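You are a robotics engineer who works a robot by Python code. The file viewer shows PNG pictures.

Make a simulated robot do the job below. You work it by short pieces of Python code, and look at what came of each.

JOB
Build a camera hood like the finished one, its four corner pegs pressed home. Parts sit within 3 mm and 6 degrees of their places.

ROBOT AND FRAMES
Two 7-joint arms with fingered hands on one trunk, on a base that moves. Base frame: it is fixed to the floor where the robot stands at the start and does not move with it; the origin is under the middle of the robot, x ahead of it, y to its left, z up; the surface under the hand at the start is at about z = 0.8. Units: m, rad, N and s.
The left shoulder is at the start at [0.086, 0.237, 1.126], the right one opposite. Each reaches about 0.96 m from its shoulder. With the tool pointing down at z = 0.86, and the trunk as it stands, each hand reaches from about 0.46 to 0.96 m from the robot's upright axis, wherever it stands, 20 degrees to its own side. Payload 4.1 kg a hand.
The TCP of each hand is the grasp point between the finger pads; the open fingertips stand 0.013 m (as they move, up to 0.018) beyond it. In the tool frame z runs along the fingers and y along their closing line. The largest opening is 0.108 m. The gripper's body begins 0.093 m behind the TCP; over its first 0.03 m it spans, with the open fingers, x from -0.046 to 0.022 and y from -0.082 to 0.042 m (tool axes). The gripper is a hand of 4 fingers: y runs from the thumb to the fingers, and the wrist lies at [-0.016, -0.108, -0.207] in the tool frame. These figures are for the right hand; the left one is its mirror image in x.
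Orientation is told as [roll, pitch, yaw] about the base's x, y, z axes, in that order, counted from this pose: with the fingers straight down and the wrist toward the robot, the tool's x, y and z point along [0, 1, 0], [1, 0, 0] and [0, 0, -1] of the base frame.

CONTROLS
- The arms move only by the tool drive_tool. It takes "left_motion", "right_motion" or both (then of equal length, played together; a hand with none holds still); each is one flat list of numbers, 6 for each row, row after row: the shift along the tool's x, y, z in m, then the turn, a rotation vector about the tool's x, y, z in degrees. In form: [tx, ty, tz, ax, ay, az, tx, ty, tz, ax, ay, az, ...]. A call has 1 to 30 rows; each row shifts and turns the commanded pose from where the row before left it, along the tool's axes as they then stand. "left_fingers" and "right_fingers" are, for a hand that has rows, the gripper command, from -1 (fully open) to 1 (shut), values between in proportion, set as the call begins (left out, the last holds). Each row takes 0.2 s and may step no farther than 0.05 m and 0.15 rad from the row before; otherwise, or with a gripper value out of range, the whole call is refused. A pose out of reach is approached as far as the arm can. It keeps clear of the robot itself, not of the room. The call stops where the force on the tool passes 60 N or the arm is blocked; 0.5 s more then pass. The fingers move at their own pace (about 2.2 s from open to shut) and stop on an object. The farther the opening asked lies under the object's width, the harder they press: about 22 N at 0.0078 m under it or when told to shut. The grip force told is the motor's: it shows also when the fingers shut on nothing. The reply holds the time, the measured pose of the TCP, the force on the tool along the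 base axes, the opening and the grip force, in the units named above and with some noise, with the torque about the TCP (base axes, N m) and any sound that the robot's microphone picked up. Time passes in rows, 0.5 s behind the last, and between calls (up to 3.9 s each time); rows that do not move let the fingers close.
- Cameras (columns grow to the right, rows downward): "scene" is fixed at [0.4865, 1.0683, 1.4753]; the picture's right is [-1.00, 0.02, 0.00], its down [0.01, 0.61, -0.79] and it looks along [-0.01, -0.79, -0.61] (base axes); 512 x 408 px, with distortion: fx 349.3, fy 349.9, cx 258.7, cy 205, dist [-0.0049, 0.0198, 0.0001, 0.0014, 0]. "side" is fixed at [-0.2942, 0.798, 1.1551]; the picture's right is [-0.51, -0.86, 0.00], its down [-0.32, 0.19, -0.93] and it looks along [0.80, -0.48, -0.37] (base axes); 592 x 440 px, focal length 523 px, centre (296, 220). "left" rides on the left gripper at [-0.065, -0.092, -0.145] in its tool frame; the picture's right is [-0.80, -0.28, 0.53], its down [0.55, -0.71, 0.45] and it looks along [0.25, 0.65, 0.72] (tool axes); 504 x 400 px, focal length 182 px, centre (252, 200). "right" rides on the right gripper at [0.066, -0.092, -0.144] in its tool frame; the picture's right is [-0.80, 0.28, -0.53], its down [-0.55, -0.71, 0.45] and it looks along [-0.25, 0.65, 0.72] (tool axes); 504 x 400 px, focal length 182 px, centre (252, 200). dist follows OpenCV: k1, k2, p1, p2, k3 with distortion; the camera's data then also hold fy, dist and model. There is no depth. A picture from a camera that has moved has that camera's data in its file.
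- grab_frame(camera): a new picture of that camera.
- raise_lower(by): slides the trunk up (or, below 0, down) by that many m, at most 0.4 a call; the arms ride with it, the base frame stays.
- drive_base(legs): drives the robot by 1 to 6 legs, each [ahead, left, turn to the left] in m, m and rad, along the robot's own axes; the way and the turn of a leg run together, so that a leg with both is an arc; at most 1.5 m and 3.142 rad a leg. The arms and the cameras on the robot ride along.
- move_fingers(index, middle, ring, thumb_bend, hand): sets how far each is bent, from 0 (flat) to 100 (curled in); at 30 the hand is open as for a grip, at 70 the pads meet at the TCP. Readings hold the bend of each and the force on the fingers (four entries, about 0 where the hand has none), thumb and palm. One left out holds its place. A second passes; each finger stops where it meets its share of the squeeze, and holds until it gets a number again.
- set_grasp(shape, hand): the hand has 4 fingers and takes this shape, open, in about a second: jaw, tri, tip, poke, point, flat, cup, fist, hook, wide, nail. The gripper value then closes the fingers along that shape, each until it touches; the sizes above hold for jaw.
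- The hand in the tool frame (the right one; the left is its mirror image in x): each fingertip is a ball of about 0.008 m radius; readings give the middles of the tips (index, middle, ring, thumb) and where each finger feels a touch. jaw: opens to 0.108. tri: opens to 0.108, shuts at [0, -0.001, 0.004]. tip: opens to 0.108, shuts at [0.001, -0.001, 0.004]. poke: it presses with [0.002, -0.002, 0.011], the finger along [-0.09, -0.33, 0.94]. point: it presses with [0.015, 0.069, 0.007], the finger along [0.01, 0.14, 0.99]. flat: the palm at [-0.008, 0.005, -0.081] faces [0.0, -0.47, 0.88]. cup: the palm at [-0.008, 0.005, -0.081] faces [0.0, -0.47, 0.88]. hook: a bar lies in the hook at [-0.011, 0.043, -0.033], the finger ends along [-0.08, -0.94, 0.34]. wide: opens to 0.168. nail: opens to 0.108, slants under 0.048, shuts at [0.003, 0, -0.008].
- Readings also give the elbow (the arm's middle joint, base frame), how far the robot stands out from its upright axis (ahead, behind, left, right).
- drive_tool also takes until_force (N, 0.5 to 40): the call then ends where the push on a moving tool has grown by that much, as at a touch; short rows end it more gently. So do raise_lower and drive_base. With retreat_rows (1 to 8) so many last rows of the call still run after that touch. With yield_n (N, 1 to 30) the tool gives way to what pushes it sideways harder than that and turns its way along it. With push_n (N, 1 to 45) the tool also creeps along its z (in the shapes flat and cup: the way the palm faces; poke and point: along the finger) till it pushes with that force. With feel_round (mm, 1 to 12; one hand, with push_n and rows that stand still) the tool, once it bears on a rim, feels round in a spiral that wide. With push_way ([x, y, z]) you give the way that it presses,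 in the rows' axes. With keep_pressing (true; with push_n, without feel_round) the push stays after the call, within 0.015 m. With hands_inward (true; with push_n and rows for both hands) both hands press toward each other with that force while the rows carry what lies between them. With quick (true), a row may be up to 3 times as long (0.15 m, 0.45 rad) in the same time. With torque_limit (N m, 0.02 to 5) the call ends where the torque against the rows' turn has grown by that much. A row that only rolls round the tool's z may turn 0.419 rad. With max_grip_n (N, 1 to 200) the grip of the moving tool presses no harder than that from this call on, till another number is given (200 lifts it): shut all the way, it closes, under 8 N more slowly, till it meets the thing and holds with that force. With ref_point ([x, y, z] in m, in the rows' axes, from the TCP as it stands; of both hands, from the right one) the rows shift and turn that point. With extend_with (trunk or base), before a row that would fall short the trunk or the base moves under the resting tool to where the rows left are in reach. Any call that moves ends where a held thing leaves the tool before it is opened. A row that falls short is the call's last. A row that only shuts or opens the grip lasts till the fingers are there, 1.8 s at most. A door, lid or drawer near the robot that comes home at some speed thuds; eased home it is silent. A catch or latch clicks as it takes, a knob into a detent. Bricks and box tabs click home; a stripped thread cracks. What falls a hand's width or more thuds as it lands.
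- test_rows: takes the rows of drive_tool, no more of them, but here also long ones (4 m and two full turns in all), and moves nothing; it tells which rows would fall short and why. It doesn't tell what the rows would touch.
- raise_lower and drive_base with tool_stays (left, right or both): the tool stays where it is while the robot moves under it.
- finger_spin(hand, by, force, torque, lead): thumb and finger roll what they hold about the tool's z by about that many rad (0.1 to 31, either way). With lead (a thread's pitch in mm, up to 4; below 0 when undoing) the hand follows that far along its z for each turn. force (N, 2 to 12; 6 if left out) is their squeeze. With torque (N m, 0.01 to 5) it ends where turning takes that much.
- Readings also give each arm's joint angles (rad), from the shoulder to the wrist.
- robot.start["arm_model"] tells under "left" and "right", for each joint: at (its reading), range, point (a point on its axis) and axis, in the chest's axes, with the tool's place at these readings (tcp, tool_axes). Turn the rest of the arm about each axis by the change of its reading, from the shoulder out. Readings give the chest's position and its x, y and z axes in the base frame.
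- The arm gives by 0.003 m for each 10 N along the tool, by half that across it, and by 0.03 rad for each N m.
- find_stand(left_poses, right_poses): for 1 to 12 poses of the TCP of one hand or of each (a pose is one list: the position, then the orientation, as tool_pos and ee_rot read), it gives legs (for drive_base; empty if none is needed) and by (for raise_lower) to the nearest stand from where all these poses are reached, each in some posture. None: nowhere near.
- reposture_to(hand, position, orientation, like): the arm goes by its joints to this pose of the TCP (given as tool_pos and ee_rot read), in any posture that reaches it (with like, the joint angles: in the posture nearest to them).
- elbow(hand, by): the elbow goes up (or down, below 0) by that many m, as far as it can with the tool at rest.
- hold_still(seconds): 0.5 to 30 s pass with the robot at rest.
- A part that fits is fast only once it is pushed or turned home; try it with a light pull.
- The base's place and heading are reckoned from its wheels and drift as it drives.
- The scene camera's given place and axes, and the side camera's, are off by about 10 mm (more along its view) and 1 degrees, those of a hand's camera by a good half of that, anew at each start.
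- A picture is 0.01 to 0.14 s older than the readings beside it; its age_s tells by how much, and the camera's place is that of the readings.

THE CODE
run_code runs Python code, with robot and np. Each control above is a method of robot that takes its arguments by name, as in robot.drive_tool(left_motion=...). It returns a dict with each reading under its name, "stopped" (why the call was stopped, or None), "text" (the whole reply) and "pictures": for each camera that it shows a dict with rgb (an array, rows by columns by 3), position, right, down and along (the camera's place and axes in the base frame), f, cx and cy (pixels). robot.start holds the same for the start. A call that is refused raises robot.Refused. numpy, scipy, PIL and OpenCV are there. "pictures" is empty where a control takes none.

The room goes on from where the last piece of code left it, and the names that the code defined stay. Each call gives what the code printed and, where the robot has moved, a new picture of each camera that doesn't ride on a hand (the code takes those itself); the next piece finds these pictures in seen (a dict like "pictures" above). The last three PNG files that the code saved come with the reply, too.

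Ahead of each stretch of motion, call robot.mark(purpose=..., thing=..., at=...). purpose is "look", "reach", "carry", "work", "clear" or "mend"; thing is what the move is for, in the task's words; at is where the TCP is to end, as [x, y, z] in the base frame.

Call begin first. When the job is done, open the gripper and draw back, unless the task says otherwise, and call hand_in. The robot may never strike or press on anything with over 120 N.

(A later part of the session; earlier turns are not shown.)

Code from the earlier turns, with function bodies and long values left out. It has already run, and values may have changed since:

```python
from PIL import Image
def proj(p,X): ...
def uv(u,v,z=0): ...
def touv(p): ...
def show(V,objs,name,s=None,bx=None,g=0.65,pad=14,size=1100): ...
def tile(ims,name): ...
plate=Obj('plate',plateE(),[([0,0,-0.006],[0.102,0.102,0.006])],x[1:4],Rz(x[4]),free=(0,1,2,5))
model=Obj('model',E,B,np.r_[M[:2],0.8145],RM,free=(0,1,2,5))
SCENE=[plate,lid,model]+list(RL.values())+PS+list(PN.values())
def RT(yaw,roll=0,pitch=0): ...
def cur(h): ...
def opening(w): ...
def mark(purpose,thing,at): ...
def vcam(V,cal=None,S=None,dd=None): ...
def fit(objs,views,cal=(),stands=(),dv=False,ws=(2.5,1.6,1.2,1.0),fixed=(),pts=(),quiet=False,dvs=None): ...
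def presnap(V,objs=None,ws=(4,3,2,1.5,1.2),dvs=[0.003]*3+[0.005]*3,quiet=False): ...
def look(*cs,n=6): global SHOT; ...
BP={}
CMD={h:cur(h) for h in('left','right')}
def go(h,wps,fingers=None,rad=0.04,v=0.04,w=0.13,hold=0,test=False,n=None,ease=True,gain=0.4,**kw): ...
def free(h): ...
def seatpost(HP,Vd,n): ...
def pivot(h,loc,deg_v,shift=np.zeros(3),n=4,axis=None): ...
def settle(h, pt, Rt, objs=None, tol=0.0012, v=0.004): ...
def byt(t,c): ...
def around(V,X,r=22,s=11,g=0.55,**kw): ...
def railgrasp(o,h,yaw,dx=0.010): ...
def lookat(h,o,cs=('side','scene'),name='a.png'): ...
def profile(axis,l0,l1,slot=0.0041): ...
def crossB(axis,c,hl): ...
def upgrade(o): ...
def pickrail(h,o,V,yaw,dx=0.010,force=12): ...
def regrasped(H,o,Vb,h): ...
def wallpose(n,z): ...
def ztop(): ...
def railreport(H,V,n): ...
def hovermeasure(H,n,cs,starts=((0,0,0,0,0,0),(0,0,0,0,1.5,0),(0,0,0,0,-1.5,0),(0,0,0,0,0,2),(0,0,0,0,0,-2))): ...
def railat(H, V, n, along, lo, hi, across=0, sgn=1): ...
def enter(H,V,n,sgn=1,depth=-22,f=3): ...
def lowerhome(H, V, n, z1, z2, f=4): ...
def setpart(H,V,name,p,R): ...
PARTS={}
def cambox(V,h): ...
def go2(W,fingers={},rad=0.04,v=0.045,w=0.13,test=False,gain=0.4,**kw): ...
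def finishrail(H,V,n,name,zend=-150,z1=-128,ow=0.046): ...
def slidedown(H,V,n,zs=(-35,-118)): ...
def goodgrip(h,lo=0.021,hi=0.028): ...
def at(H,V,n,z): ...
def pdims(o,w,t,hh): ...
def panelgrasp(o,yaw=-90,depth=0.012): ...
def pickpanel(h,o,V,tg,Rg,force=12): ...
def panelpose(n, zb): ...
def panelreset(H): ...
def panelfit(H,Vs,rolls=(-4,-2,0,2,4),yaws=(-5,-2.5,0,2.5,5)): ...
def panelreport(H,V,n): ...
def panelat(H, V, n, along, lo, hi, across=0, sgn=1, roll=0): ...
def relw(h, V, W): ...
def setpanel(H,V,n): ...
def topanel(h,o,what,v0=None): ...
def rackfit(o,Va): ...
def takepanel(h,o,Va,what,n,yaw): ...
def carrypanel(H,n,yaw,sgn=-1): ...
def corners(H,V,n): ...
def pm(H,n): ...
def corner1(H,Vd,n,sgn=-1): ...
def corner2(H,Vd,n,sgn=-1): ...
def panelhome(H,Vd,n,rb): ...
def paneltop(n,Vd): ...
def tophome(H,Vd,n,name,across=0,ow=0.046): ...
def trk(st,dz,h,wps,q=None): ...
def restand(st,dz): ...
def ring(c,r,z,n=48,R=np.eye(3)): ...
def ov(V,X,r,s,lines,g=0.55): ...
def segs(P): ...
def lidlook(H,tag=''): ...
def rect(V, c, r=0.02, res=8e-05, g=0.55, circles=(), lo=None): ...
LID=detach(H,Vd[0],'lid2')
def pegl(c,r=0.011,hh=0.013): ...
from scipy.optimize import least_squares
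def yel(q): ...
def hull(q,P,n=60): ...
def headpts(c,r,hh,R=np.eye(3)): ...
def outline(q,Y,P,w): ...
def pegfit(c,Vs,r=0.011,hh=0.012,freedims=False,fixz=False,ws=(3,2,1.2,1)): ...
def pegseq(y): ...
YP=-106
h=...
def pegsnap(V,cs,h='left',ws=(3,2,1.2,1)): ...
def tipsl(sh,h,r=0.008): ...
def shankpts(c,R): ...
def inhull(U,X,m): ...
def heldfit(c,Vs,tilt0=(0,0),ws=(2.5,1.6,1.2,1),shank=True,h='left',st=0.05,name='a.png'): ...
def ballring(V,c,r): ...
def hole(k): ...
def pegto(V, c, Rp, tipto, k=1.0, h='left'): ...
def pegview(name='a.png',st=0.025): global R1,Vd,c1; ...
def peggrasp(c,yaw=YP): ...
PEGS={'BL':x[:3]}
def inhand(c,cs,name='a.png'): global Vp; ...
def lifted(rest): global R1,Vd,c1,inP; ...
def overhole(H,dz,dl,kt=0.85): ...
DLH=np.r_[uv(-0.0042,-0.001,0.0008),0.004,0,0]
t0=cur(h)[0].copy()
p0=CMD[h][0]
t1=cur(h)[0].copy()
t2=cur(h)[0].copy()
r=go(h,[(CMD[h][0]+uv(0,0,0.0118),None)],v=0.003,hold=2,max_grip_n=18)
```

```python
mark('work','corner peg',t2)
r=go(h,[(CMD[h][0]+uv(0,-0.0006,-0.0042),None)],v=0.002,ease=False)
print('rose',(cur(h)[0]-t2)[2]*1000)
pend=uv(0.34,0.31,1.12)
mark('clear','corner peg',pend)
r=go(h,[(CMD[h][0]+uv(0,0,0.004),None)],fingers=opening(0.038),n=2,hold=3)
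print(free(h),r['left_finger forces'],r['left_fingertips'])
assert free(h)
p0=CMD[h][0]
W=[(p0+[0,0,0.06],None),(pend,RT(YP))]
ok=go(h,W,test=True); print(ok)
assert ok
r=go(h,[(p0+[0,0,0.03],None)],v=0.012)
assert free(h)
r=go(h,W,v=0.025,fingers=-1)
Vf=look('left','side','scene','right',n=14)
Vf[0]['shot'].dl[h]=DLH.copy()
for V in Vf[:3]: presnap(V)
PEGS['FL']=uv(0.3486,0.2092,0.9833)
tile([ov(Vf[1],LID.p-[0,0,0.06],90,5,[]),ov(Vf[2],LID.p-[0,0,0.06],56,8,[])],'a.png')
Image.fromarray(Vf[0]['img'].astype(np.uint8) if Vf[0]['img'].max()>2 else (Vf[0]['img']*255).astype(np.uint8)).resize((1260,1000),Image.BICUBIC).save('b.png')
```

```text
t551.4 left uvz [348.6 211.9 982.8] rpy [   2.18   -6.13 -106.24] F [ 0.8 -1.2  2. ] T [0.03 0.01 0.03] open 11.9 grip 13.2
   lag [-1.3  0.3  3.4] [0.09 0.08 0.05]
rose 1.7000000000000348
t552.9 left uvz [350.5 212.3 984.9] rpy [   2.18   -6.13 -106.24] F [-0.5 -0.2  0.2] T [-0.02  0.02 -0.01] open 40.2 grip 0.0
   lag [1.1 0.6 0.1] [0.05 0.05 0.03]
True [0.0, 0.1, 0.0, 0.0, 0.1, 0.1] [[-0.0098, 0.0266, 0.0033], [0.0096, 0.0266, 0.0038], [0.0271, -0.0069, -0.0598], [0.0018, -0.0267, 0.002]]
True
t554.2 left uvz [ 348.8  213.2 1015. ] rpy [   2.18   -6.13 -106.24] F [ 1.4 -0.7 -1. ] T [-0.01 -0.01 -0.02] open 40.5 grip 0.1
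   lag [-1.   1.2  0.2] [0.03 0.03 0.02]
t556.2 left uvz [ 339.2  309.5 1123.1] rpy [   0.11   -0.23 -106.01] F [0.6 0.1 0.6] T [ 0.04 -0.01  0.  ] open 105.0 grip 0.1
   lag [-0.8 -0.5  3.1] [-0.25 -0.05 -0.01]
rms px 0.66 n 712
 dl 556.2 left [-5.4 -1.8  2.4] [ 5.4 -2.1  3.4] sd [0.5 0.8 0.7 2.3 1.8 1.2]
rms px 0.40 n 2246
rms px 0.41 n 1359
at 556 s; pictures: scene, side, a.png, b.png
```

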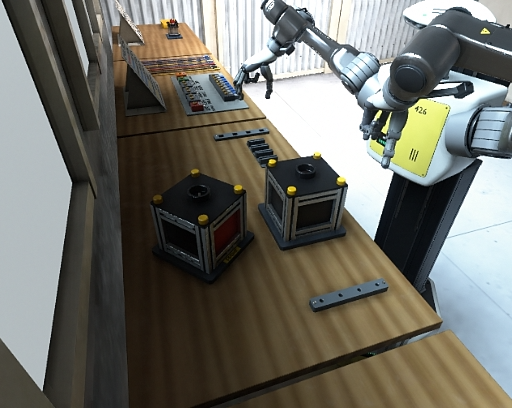

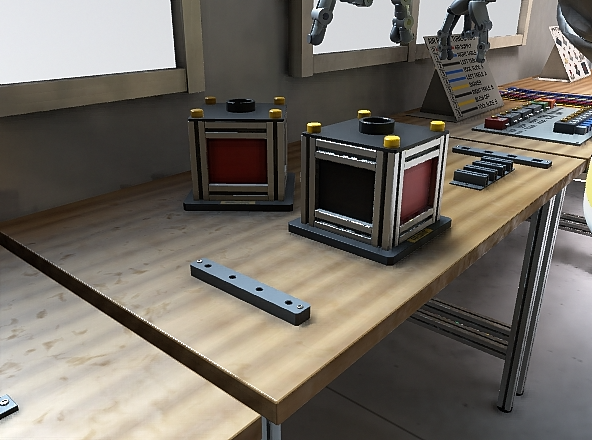

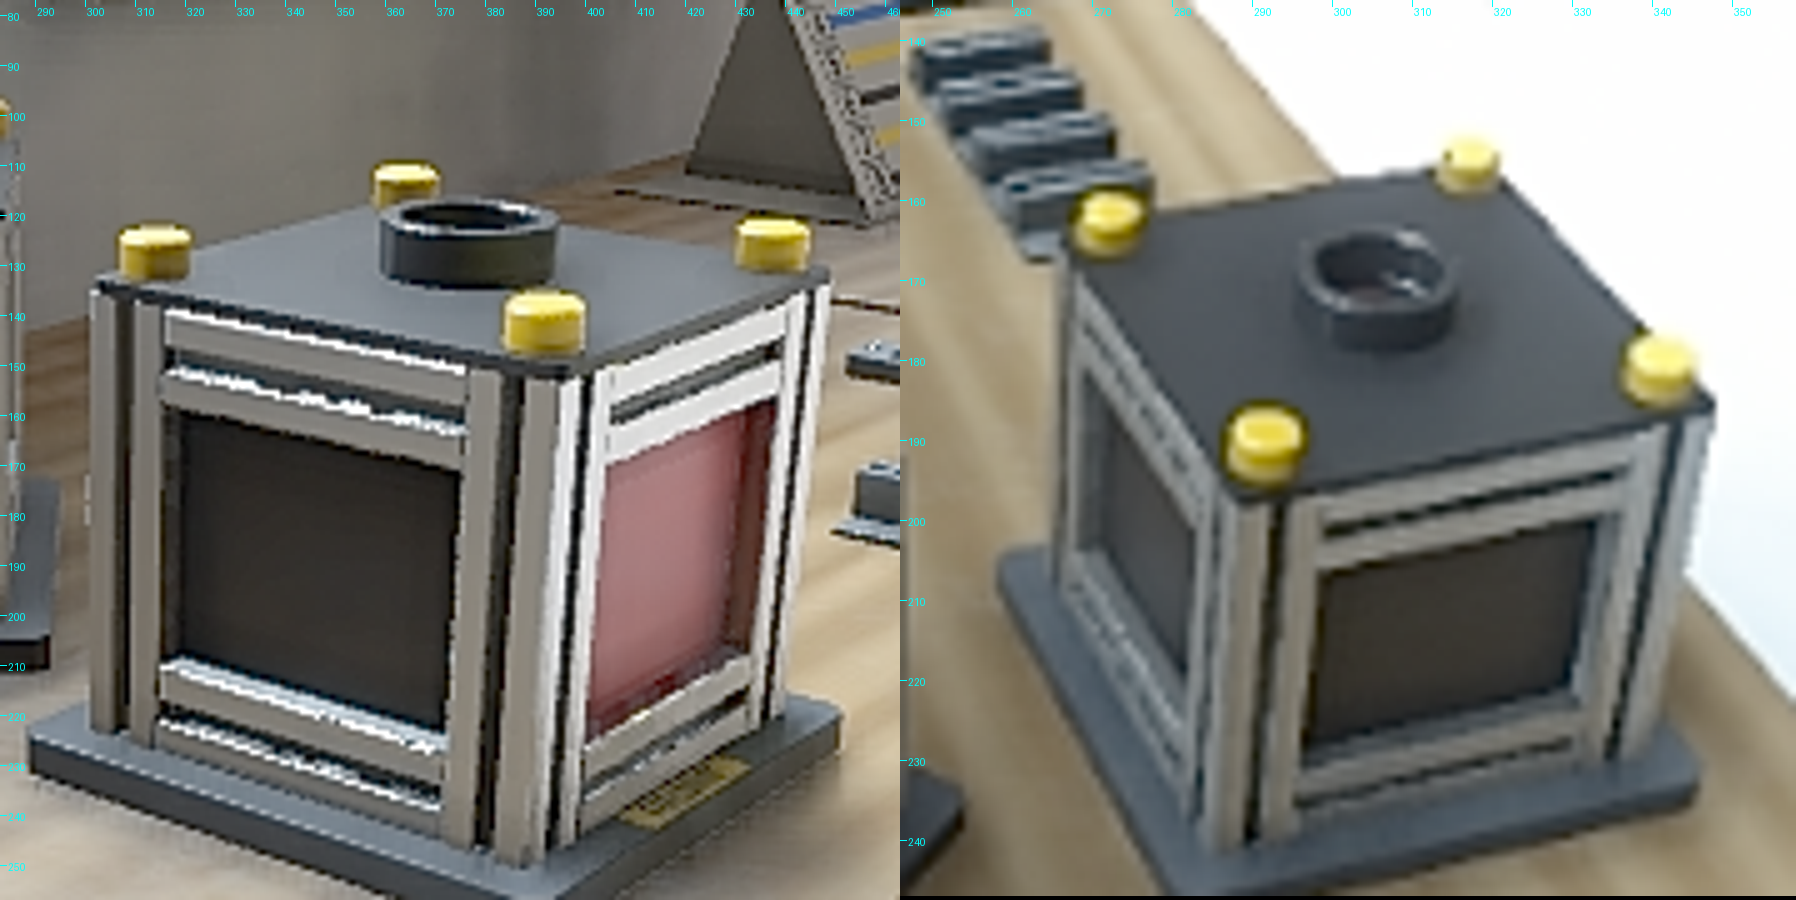

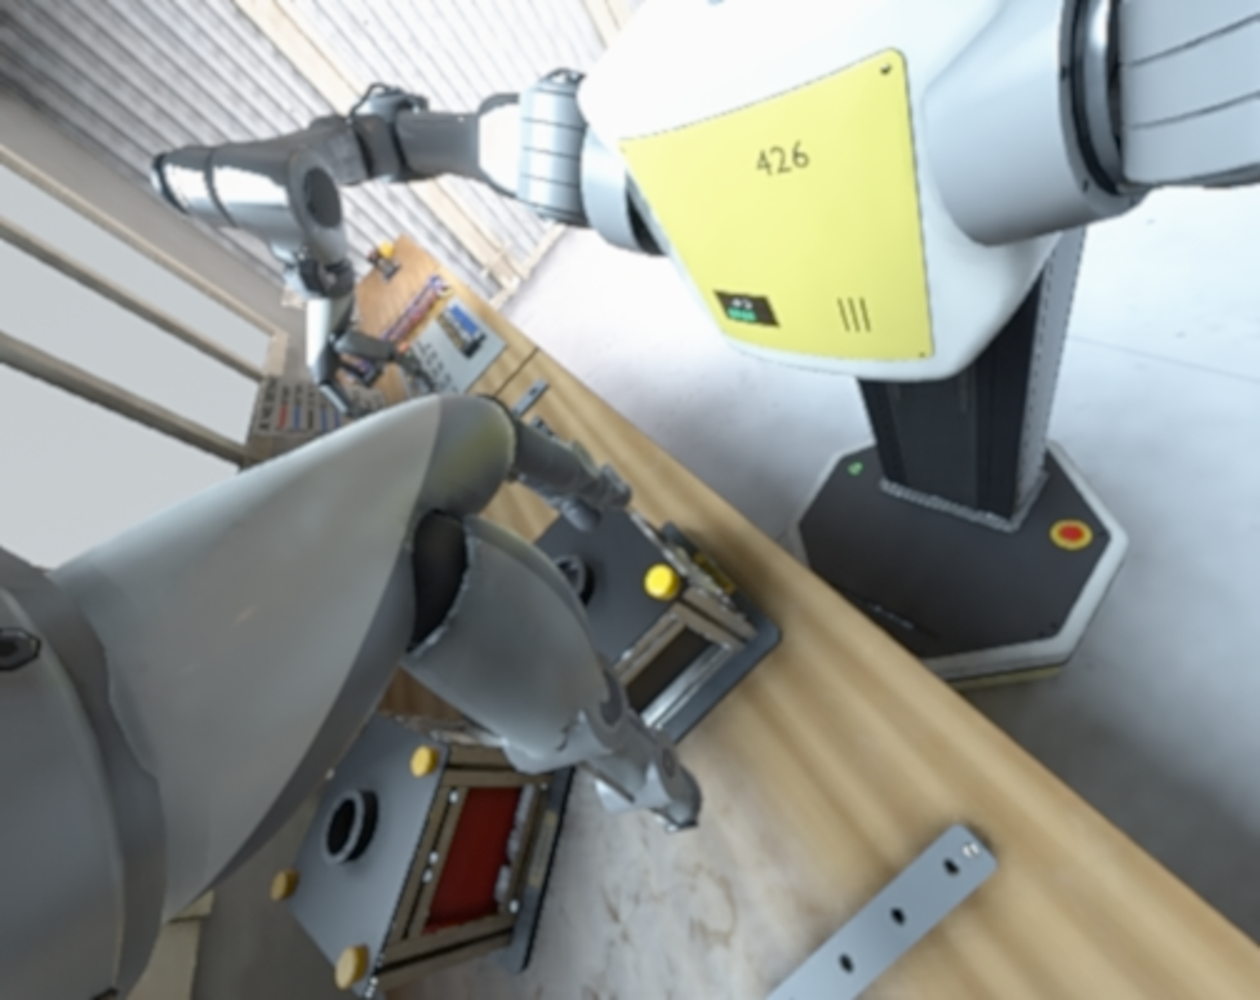

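```python
print(type(PARTS), (list(PARTS.keys()) if isinstance(PARTS,dict) else [o.name for o in PARTS]))
print([o.name for o in SCENE])
print('plate',np.round(touv(plate.p)*1000,1),'model',np.round(touv(model.p)*1000,1))
fit([LID]+list(BP.values()),Vf[:3],dv=False)
for kk,c in PEGS.items():
    x,ns,rms=pegfit(c,Vf[1:3] ,0.0108,0.0128); print(kk,np.round(touv(x[:3])*1000,1),ns,round(rms,2))
cs={kk:np.r_[c[:2],0.9833] for kk,c in PEGS.items()}
tile([ov(Vf[1],c-[0,0,0.008],14,16,pegl(c,0.0108,0.0128)) for c in cs.values()],'a.png')
show(Vf[1],[o for o in SCENE if np.linalg.norm((o.p-LID.p)[:2])<0.13],'b.png')
```

```text
<class 'dict'> ['front_b', 'Rback_b', 'Rright_b', 'Rleft_b', 'front_p', 'back_p', 'right_p', 'left_p', 'front_t', 'back_t', 'right_t', 'left_t']
['plate', 'model', 'BL', 'BR', 'FL', 'FR', 'Rfront_b', 'Rback_b', 'Rright_b', 'Rleft_b', 'red', 'k1', 'white', 'k2', 'Rfront_t', 'Rback_t', 'Rright_t', 'Rleft_t', 'lid2']
plate [419.3 139.9 815.5] model [713.6 154.5 816.2]
rms px 0.39 n 1501
lid2    uvz [419.3 140.3 969.5] rpy [0.   0.   0.33] sd [0.27 0.34 0.14 4.24]
BL      uvz [488.6 210.5 965.6] rpy [-0.07  0.05  0.13] sd [ 0.4   0.38  0.38  4.19  4.36 13.78]
BR      uvz [489.2  70.2 965.6] rpy [0.01 0.17 0.1 ] sd [ 0.61  1.42  0.78  9.55  6.56 17.51]
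FL      uvz [348.3 209.3 965. ] rpy [-0.12  0.04  0.79] sd [ 0.39  0.39  0.34  4.3   4.15 11.72]
FR      uvz [348.5  69.4 965.3] rpy [ 0.03 -0.16  0.55] sd [ 0.81  0.88  0.52  7.31  6.53 13.23]
BL [489.2 209.7 983.9] [30, 60] 0.62
FR [349.2  69.3 983.3] [53, 60] 0.37
BR [489.8  70.  985.7] [24, 60] 0.52
FL [349.1 208.7 983.1] [53, 60] 0.49
at 556 s; pictures: a.png, b.png
```

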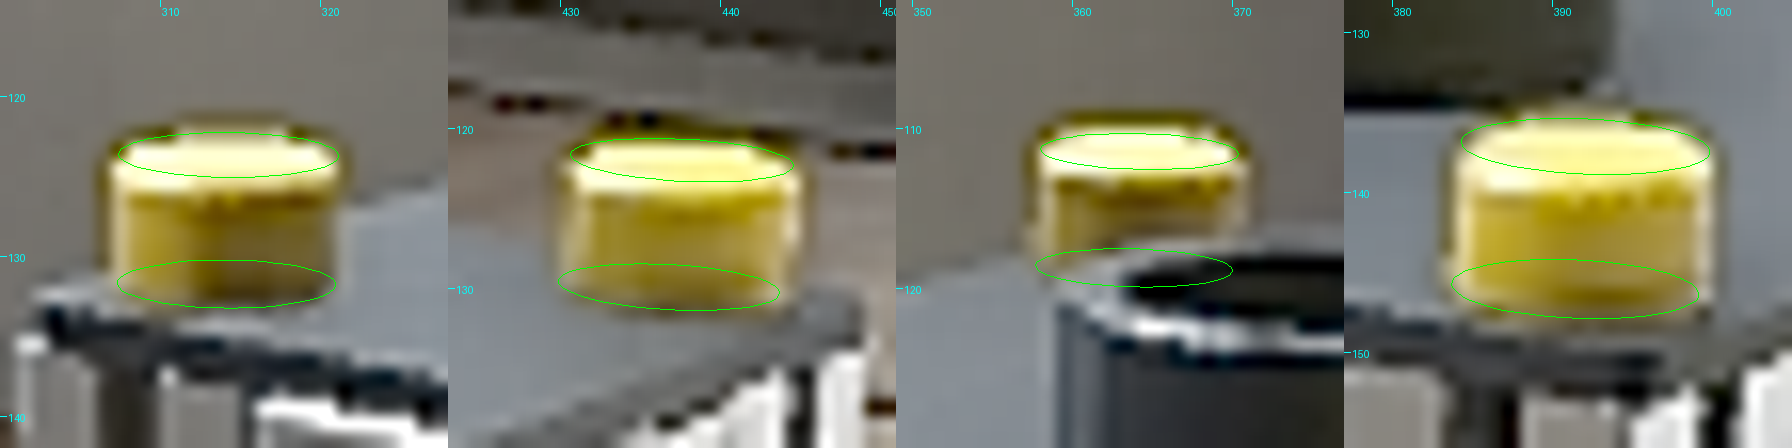

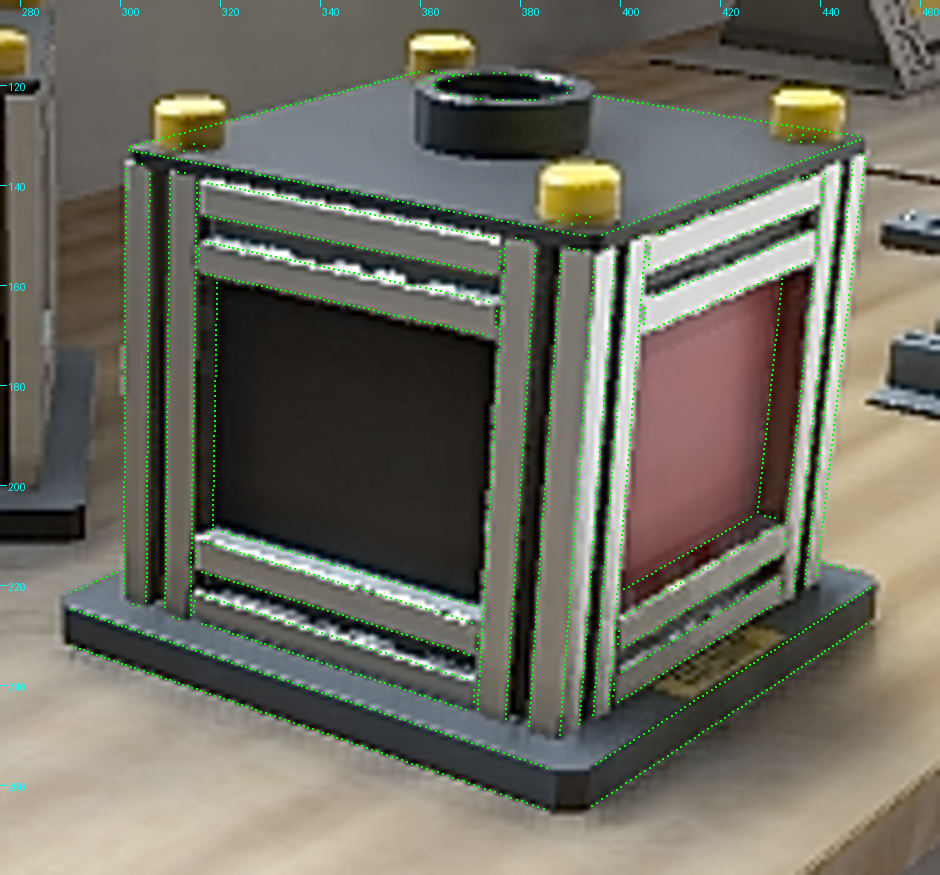

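```python
for kk,c in PEGS.items():
    V=Vf[2]; q=vcam(V); Y=yel(q)
    b=BP[kk].p; best=None
    o=outline(q,Y,headpts(np.r_[b[:2],0.9833],0.0108,0.0128),2.0); A=np.array([a for a,_ in o]); N=np.array([n for _,n in o])
    def f(y):
        U=proj(q,headpts(np.r_[b[:2]+y[2]/1000*q['right'][:2],y[0]/1000],0.0108,0.0128)); return np.sum(A*N,1)-(N@U.T).max(1)-y[1]
    s=least_squares(f,[983.3,0,0],loss='soft_l1'); print(kk,'top z from scene view',np.round(s.x,1))
S=robot.start['pictures']
ims=[]
for cam,V in (('scene',Vf[2]),('side',Vf[1])):
    a=S[cam]['rgb']; b=seen[cam]['rgb']
    im=Image.fromarray(np.hstack([a,b]).astype(np.uint8)); im=im.resize((int(im.width*1.6),int(im.height*1.6)),Image.BICUBIC); im.save(cam[:2]+'.png')
im=Vf[3]['img']; Image.fromarray(np.clip(im,0,255).astype(np.uint8)).resize((1260,1000),Image.BICUBIC).save('r.png')
```

```text
BL top z from scene view [984.4   0.6  -0.8]
FR top z from scene view [982.5  -0.1  -0.6]
BR top z from scene view [984.9   0.5  -0.6]
FL top z from scene view [982.5   0.3  -1.1]
at 556 s; pictures: sc.png, si.png, r.png
```

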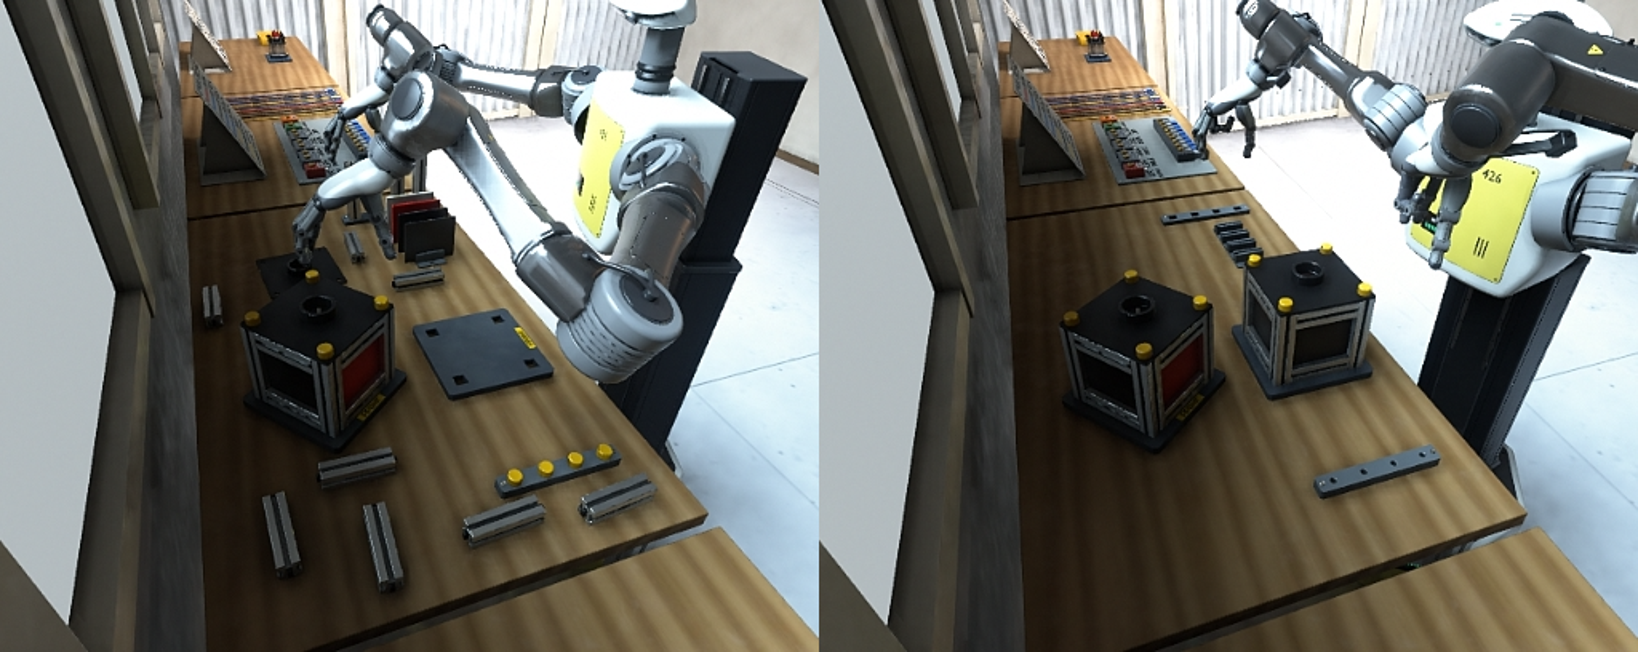

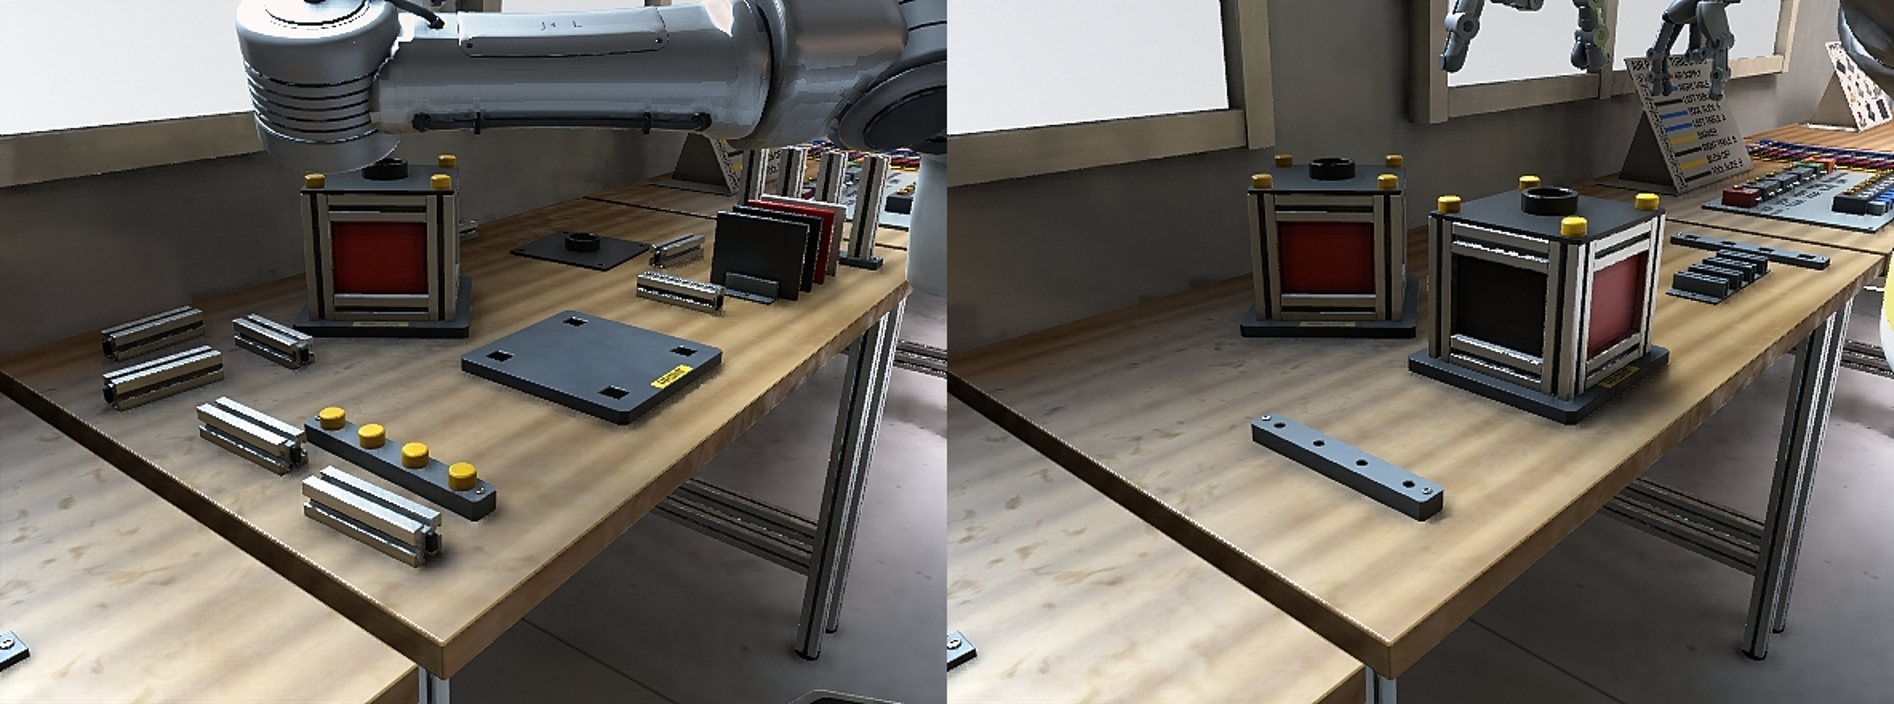

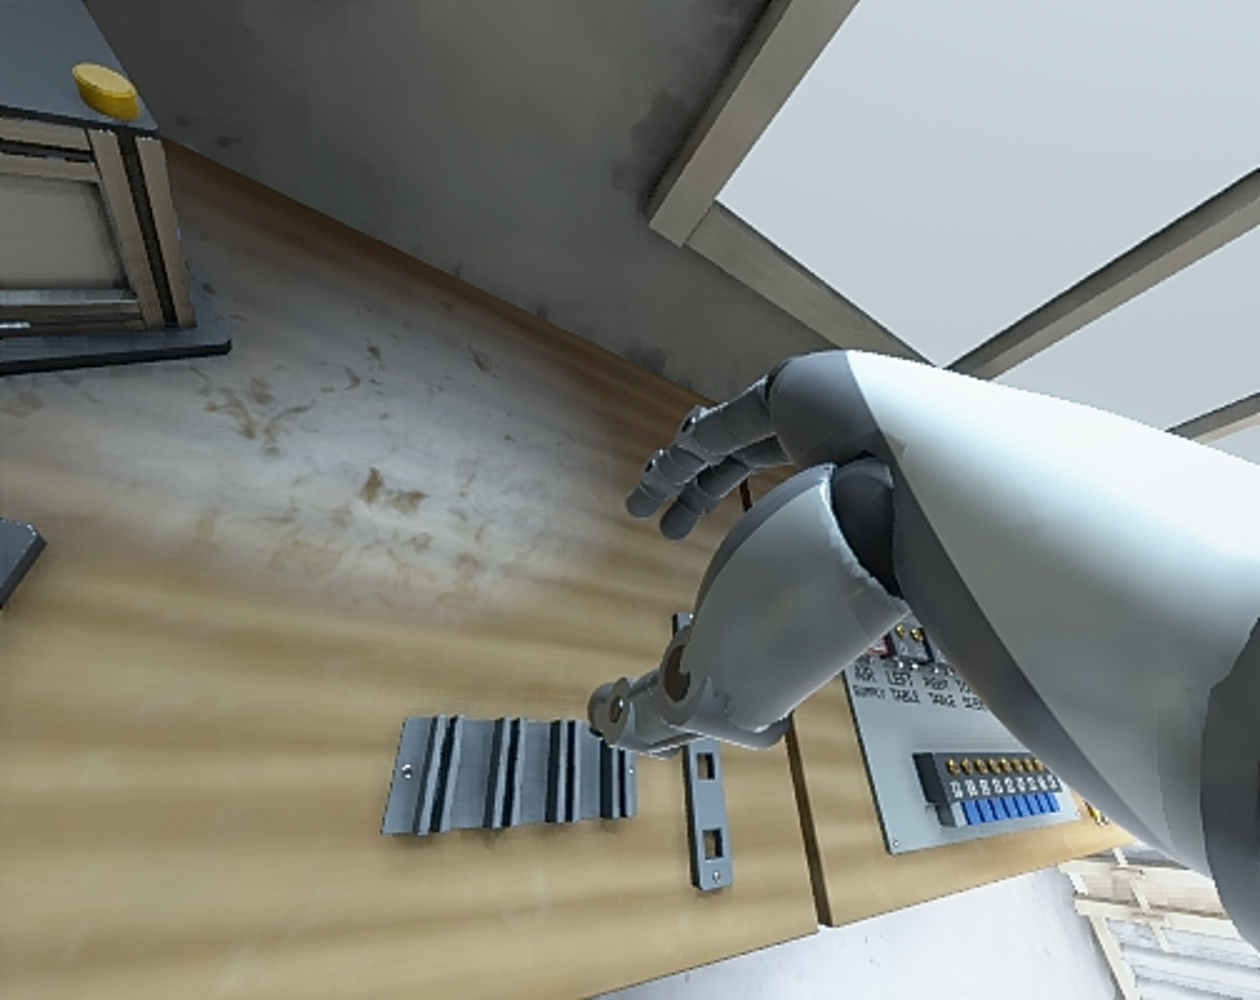

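Request:
hand_in()

```text
Handed in.
```

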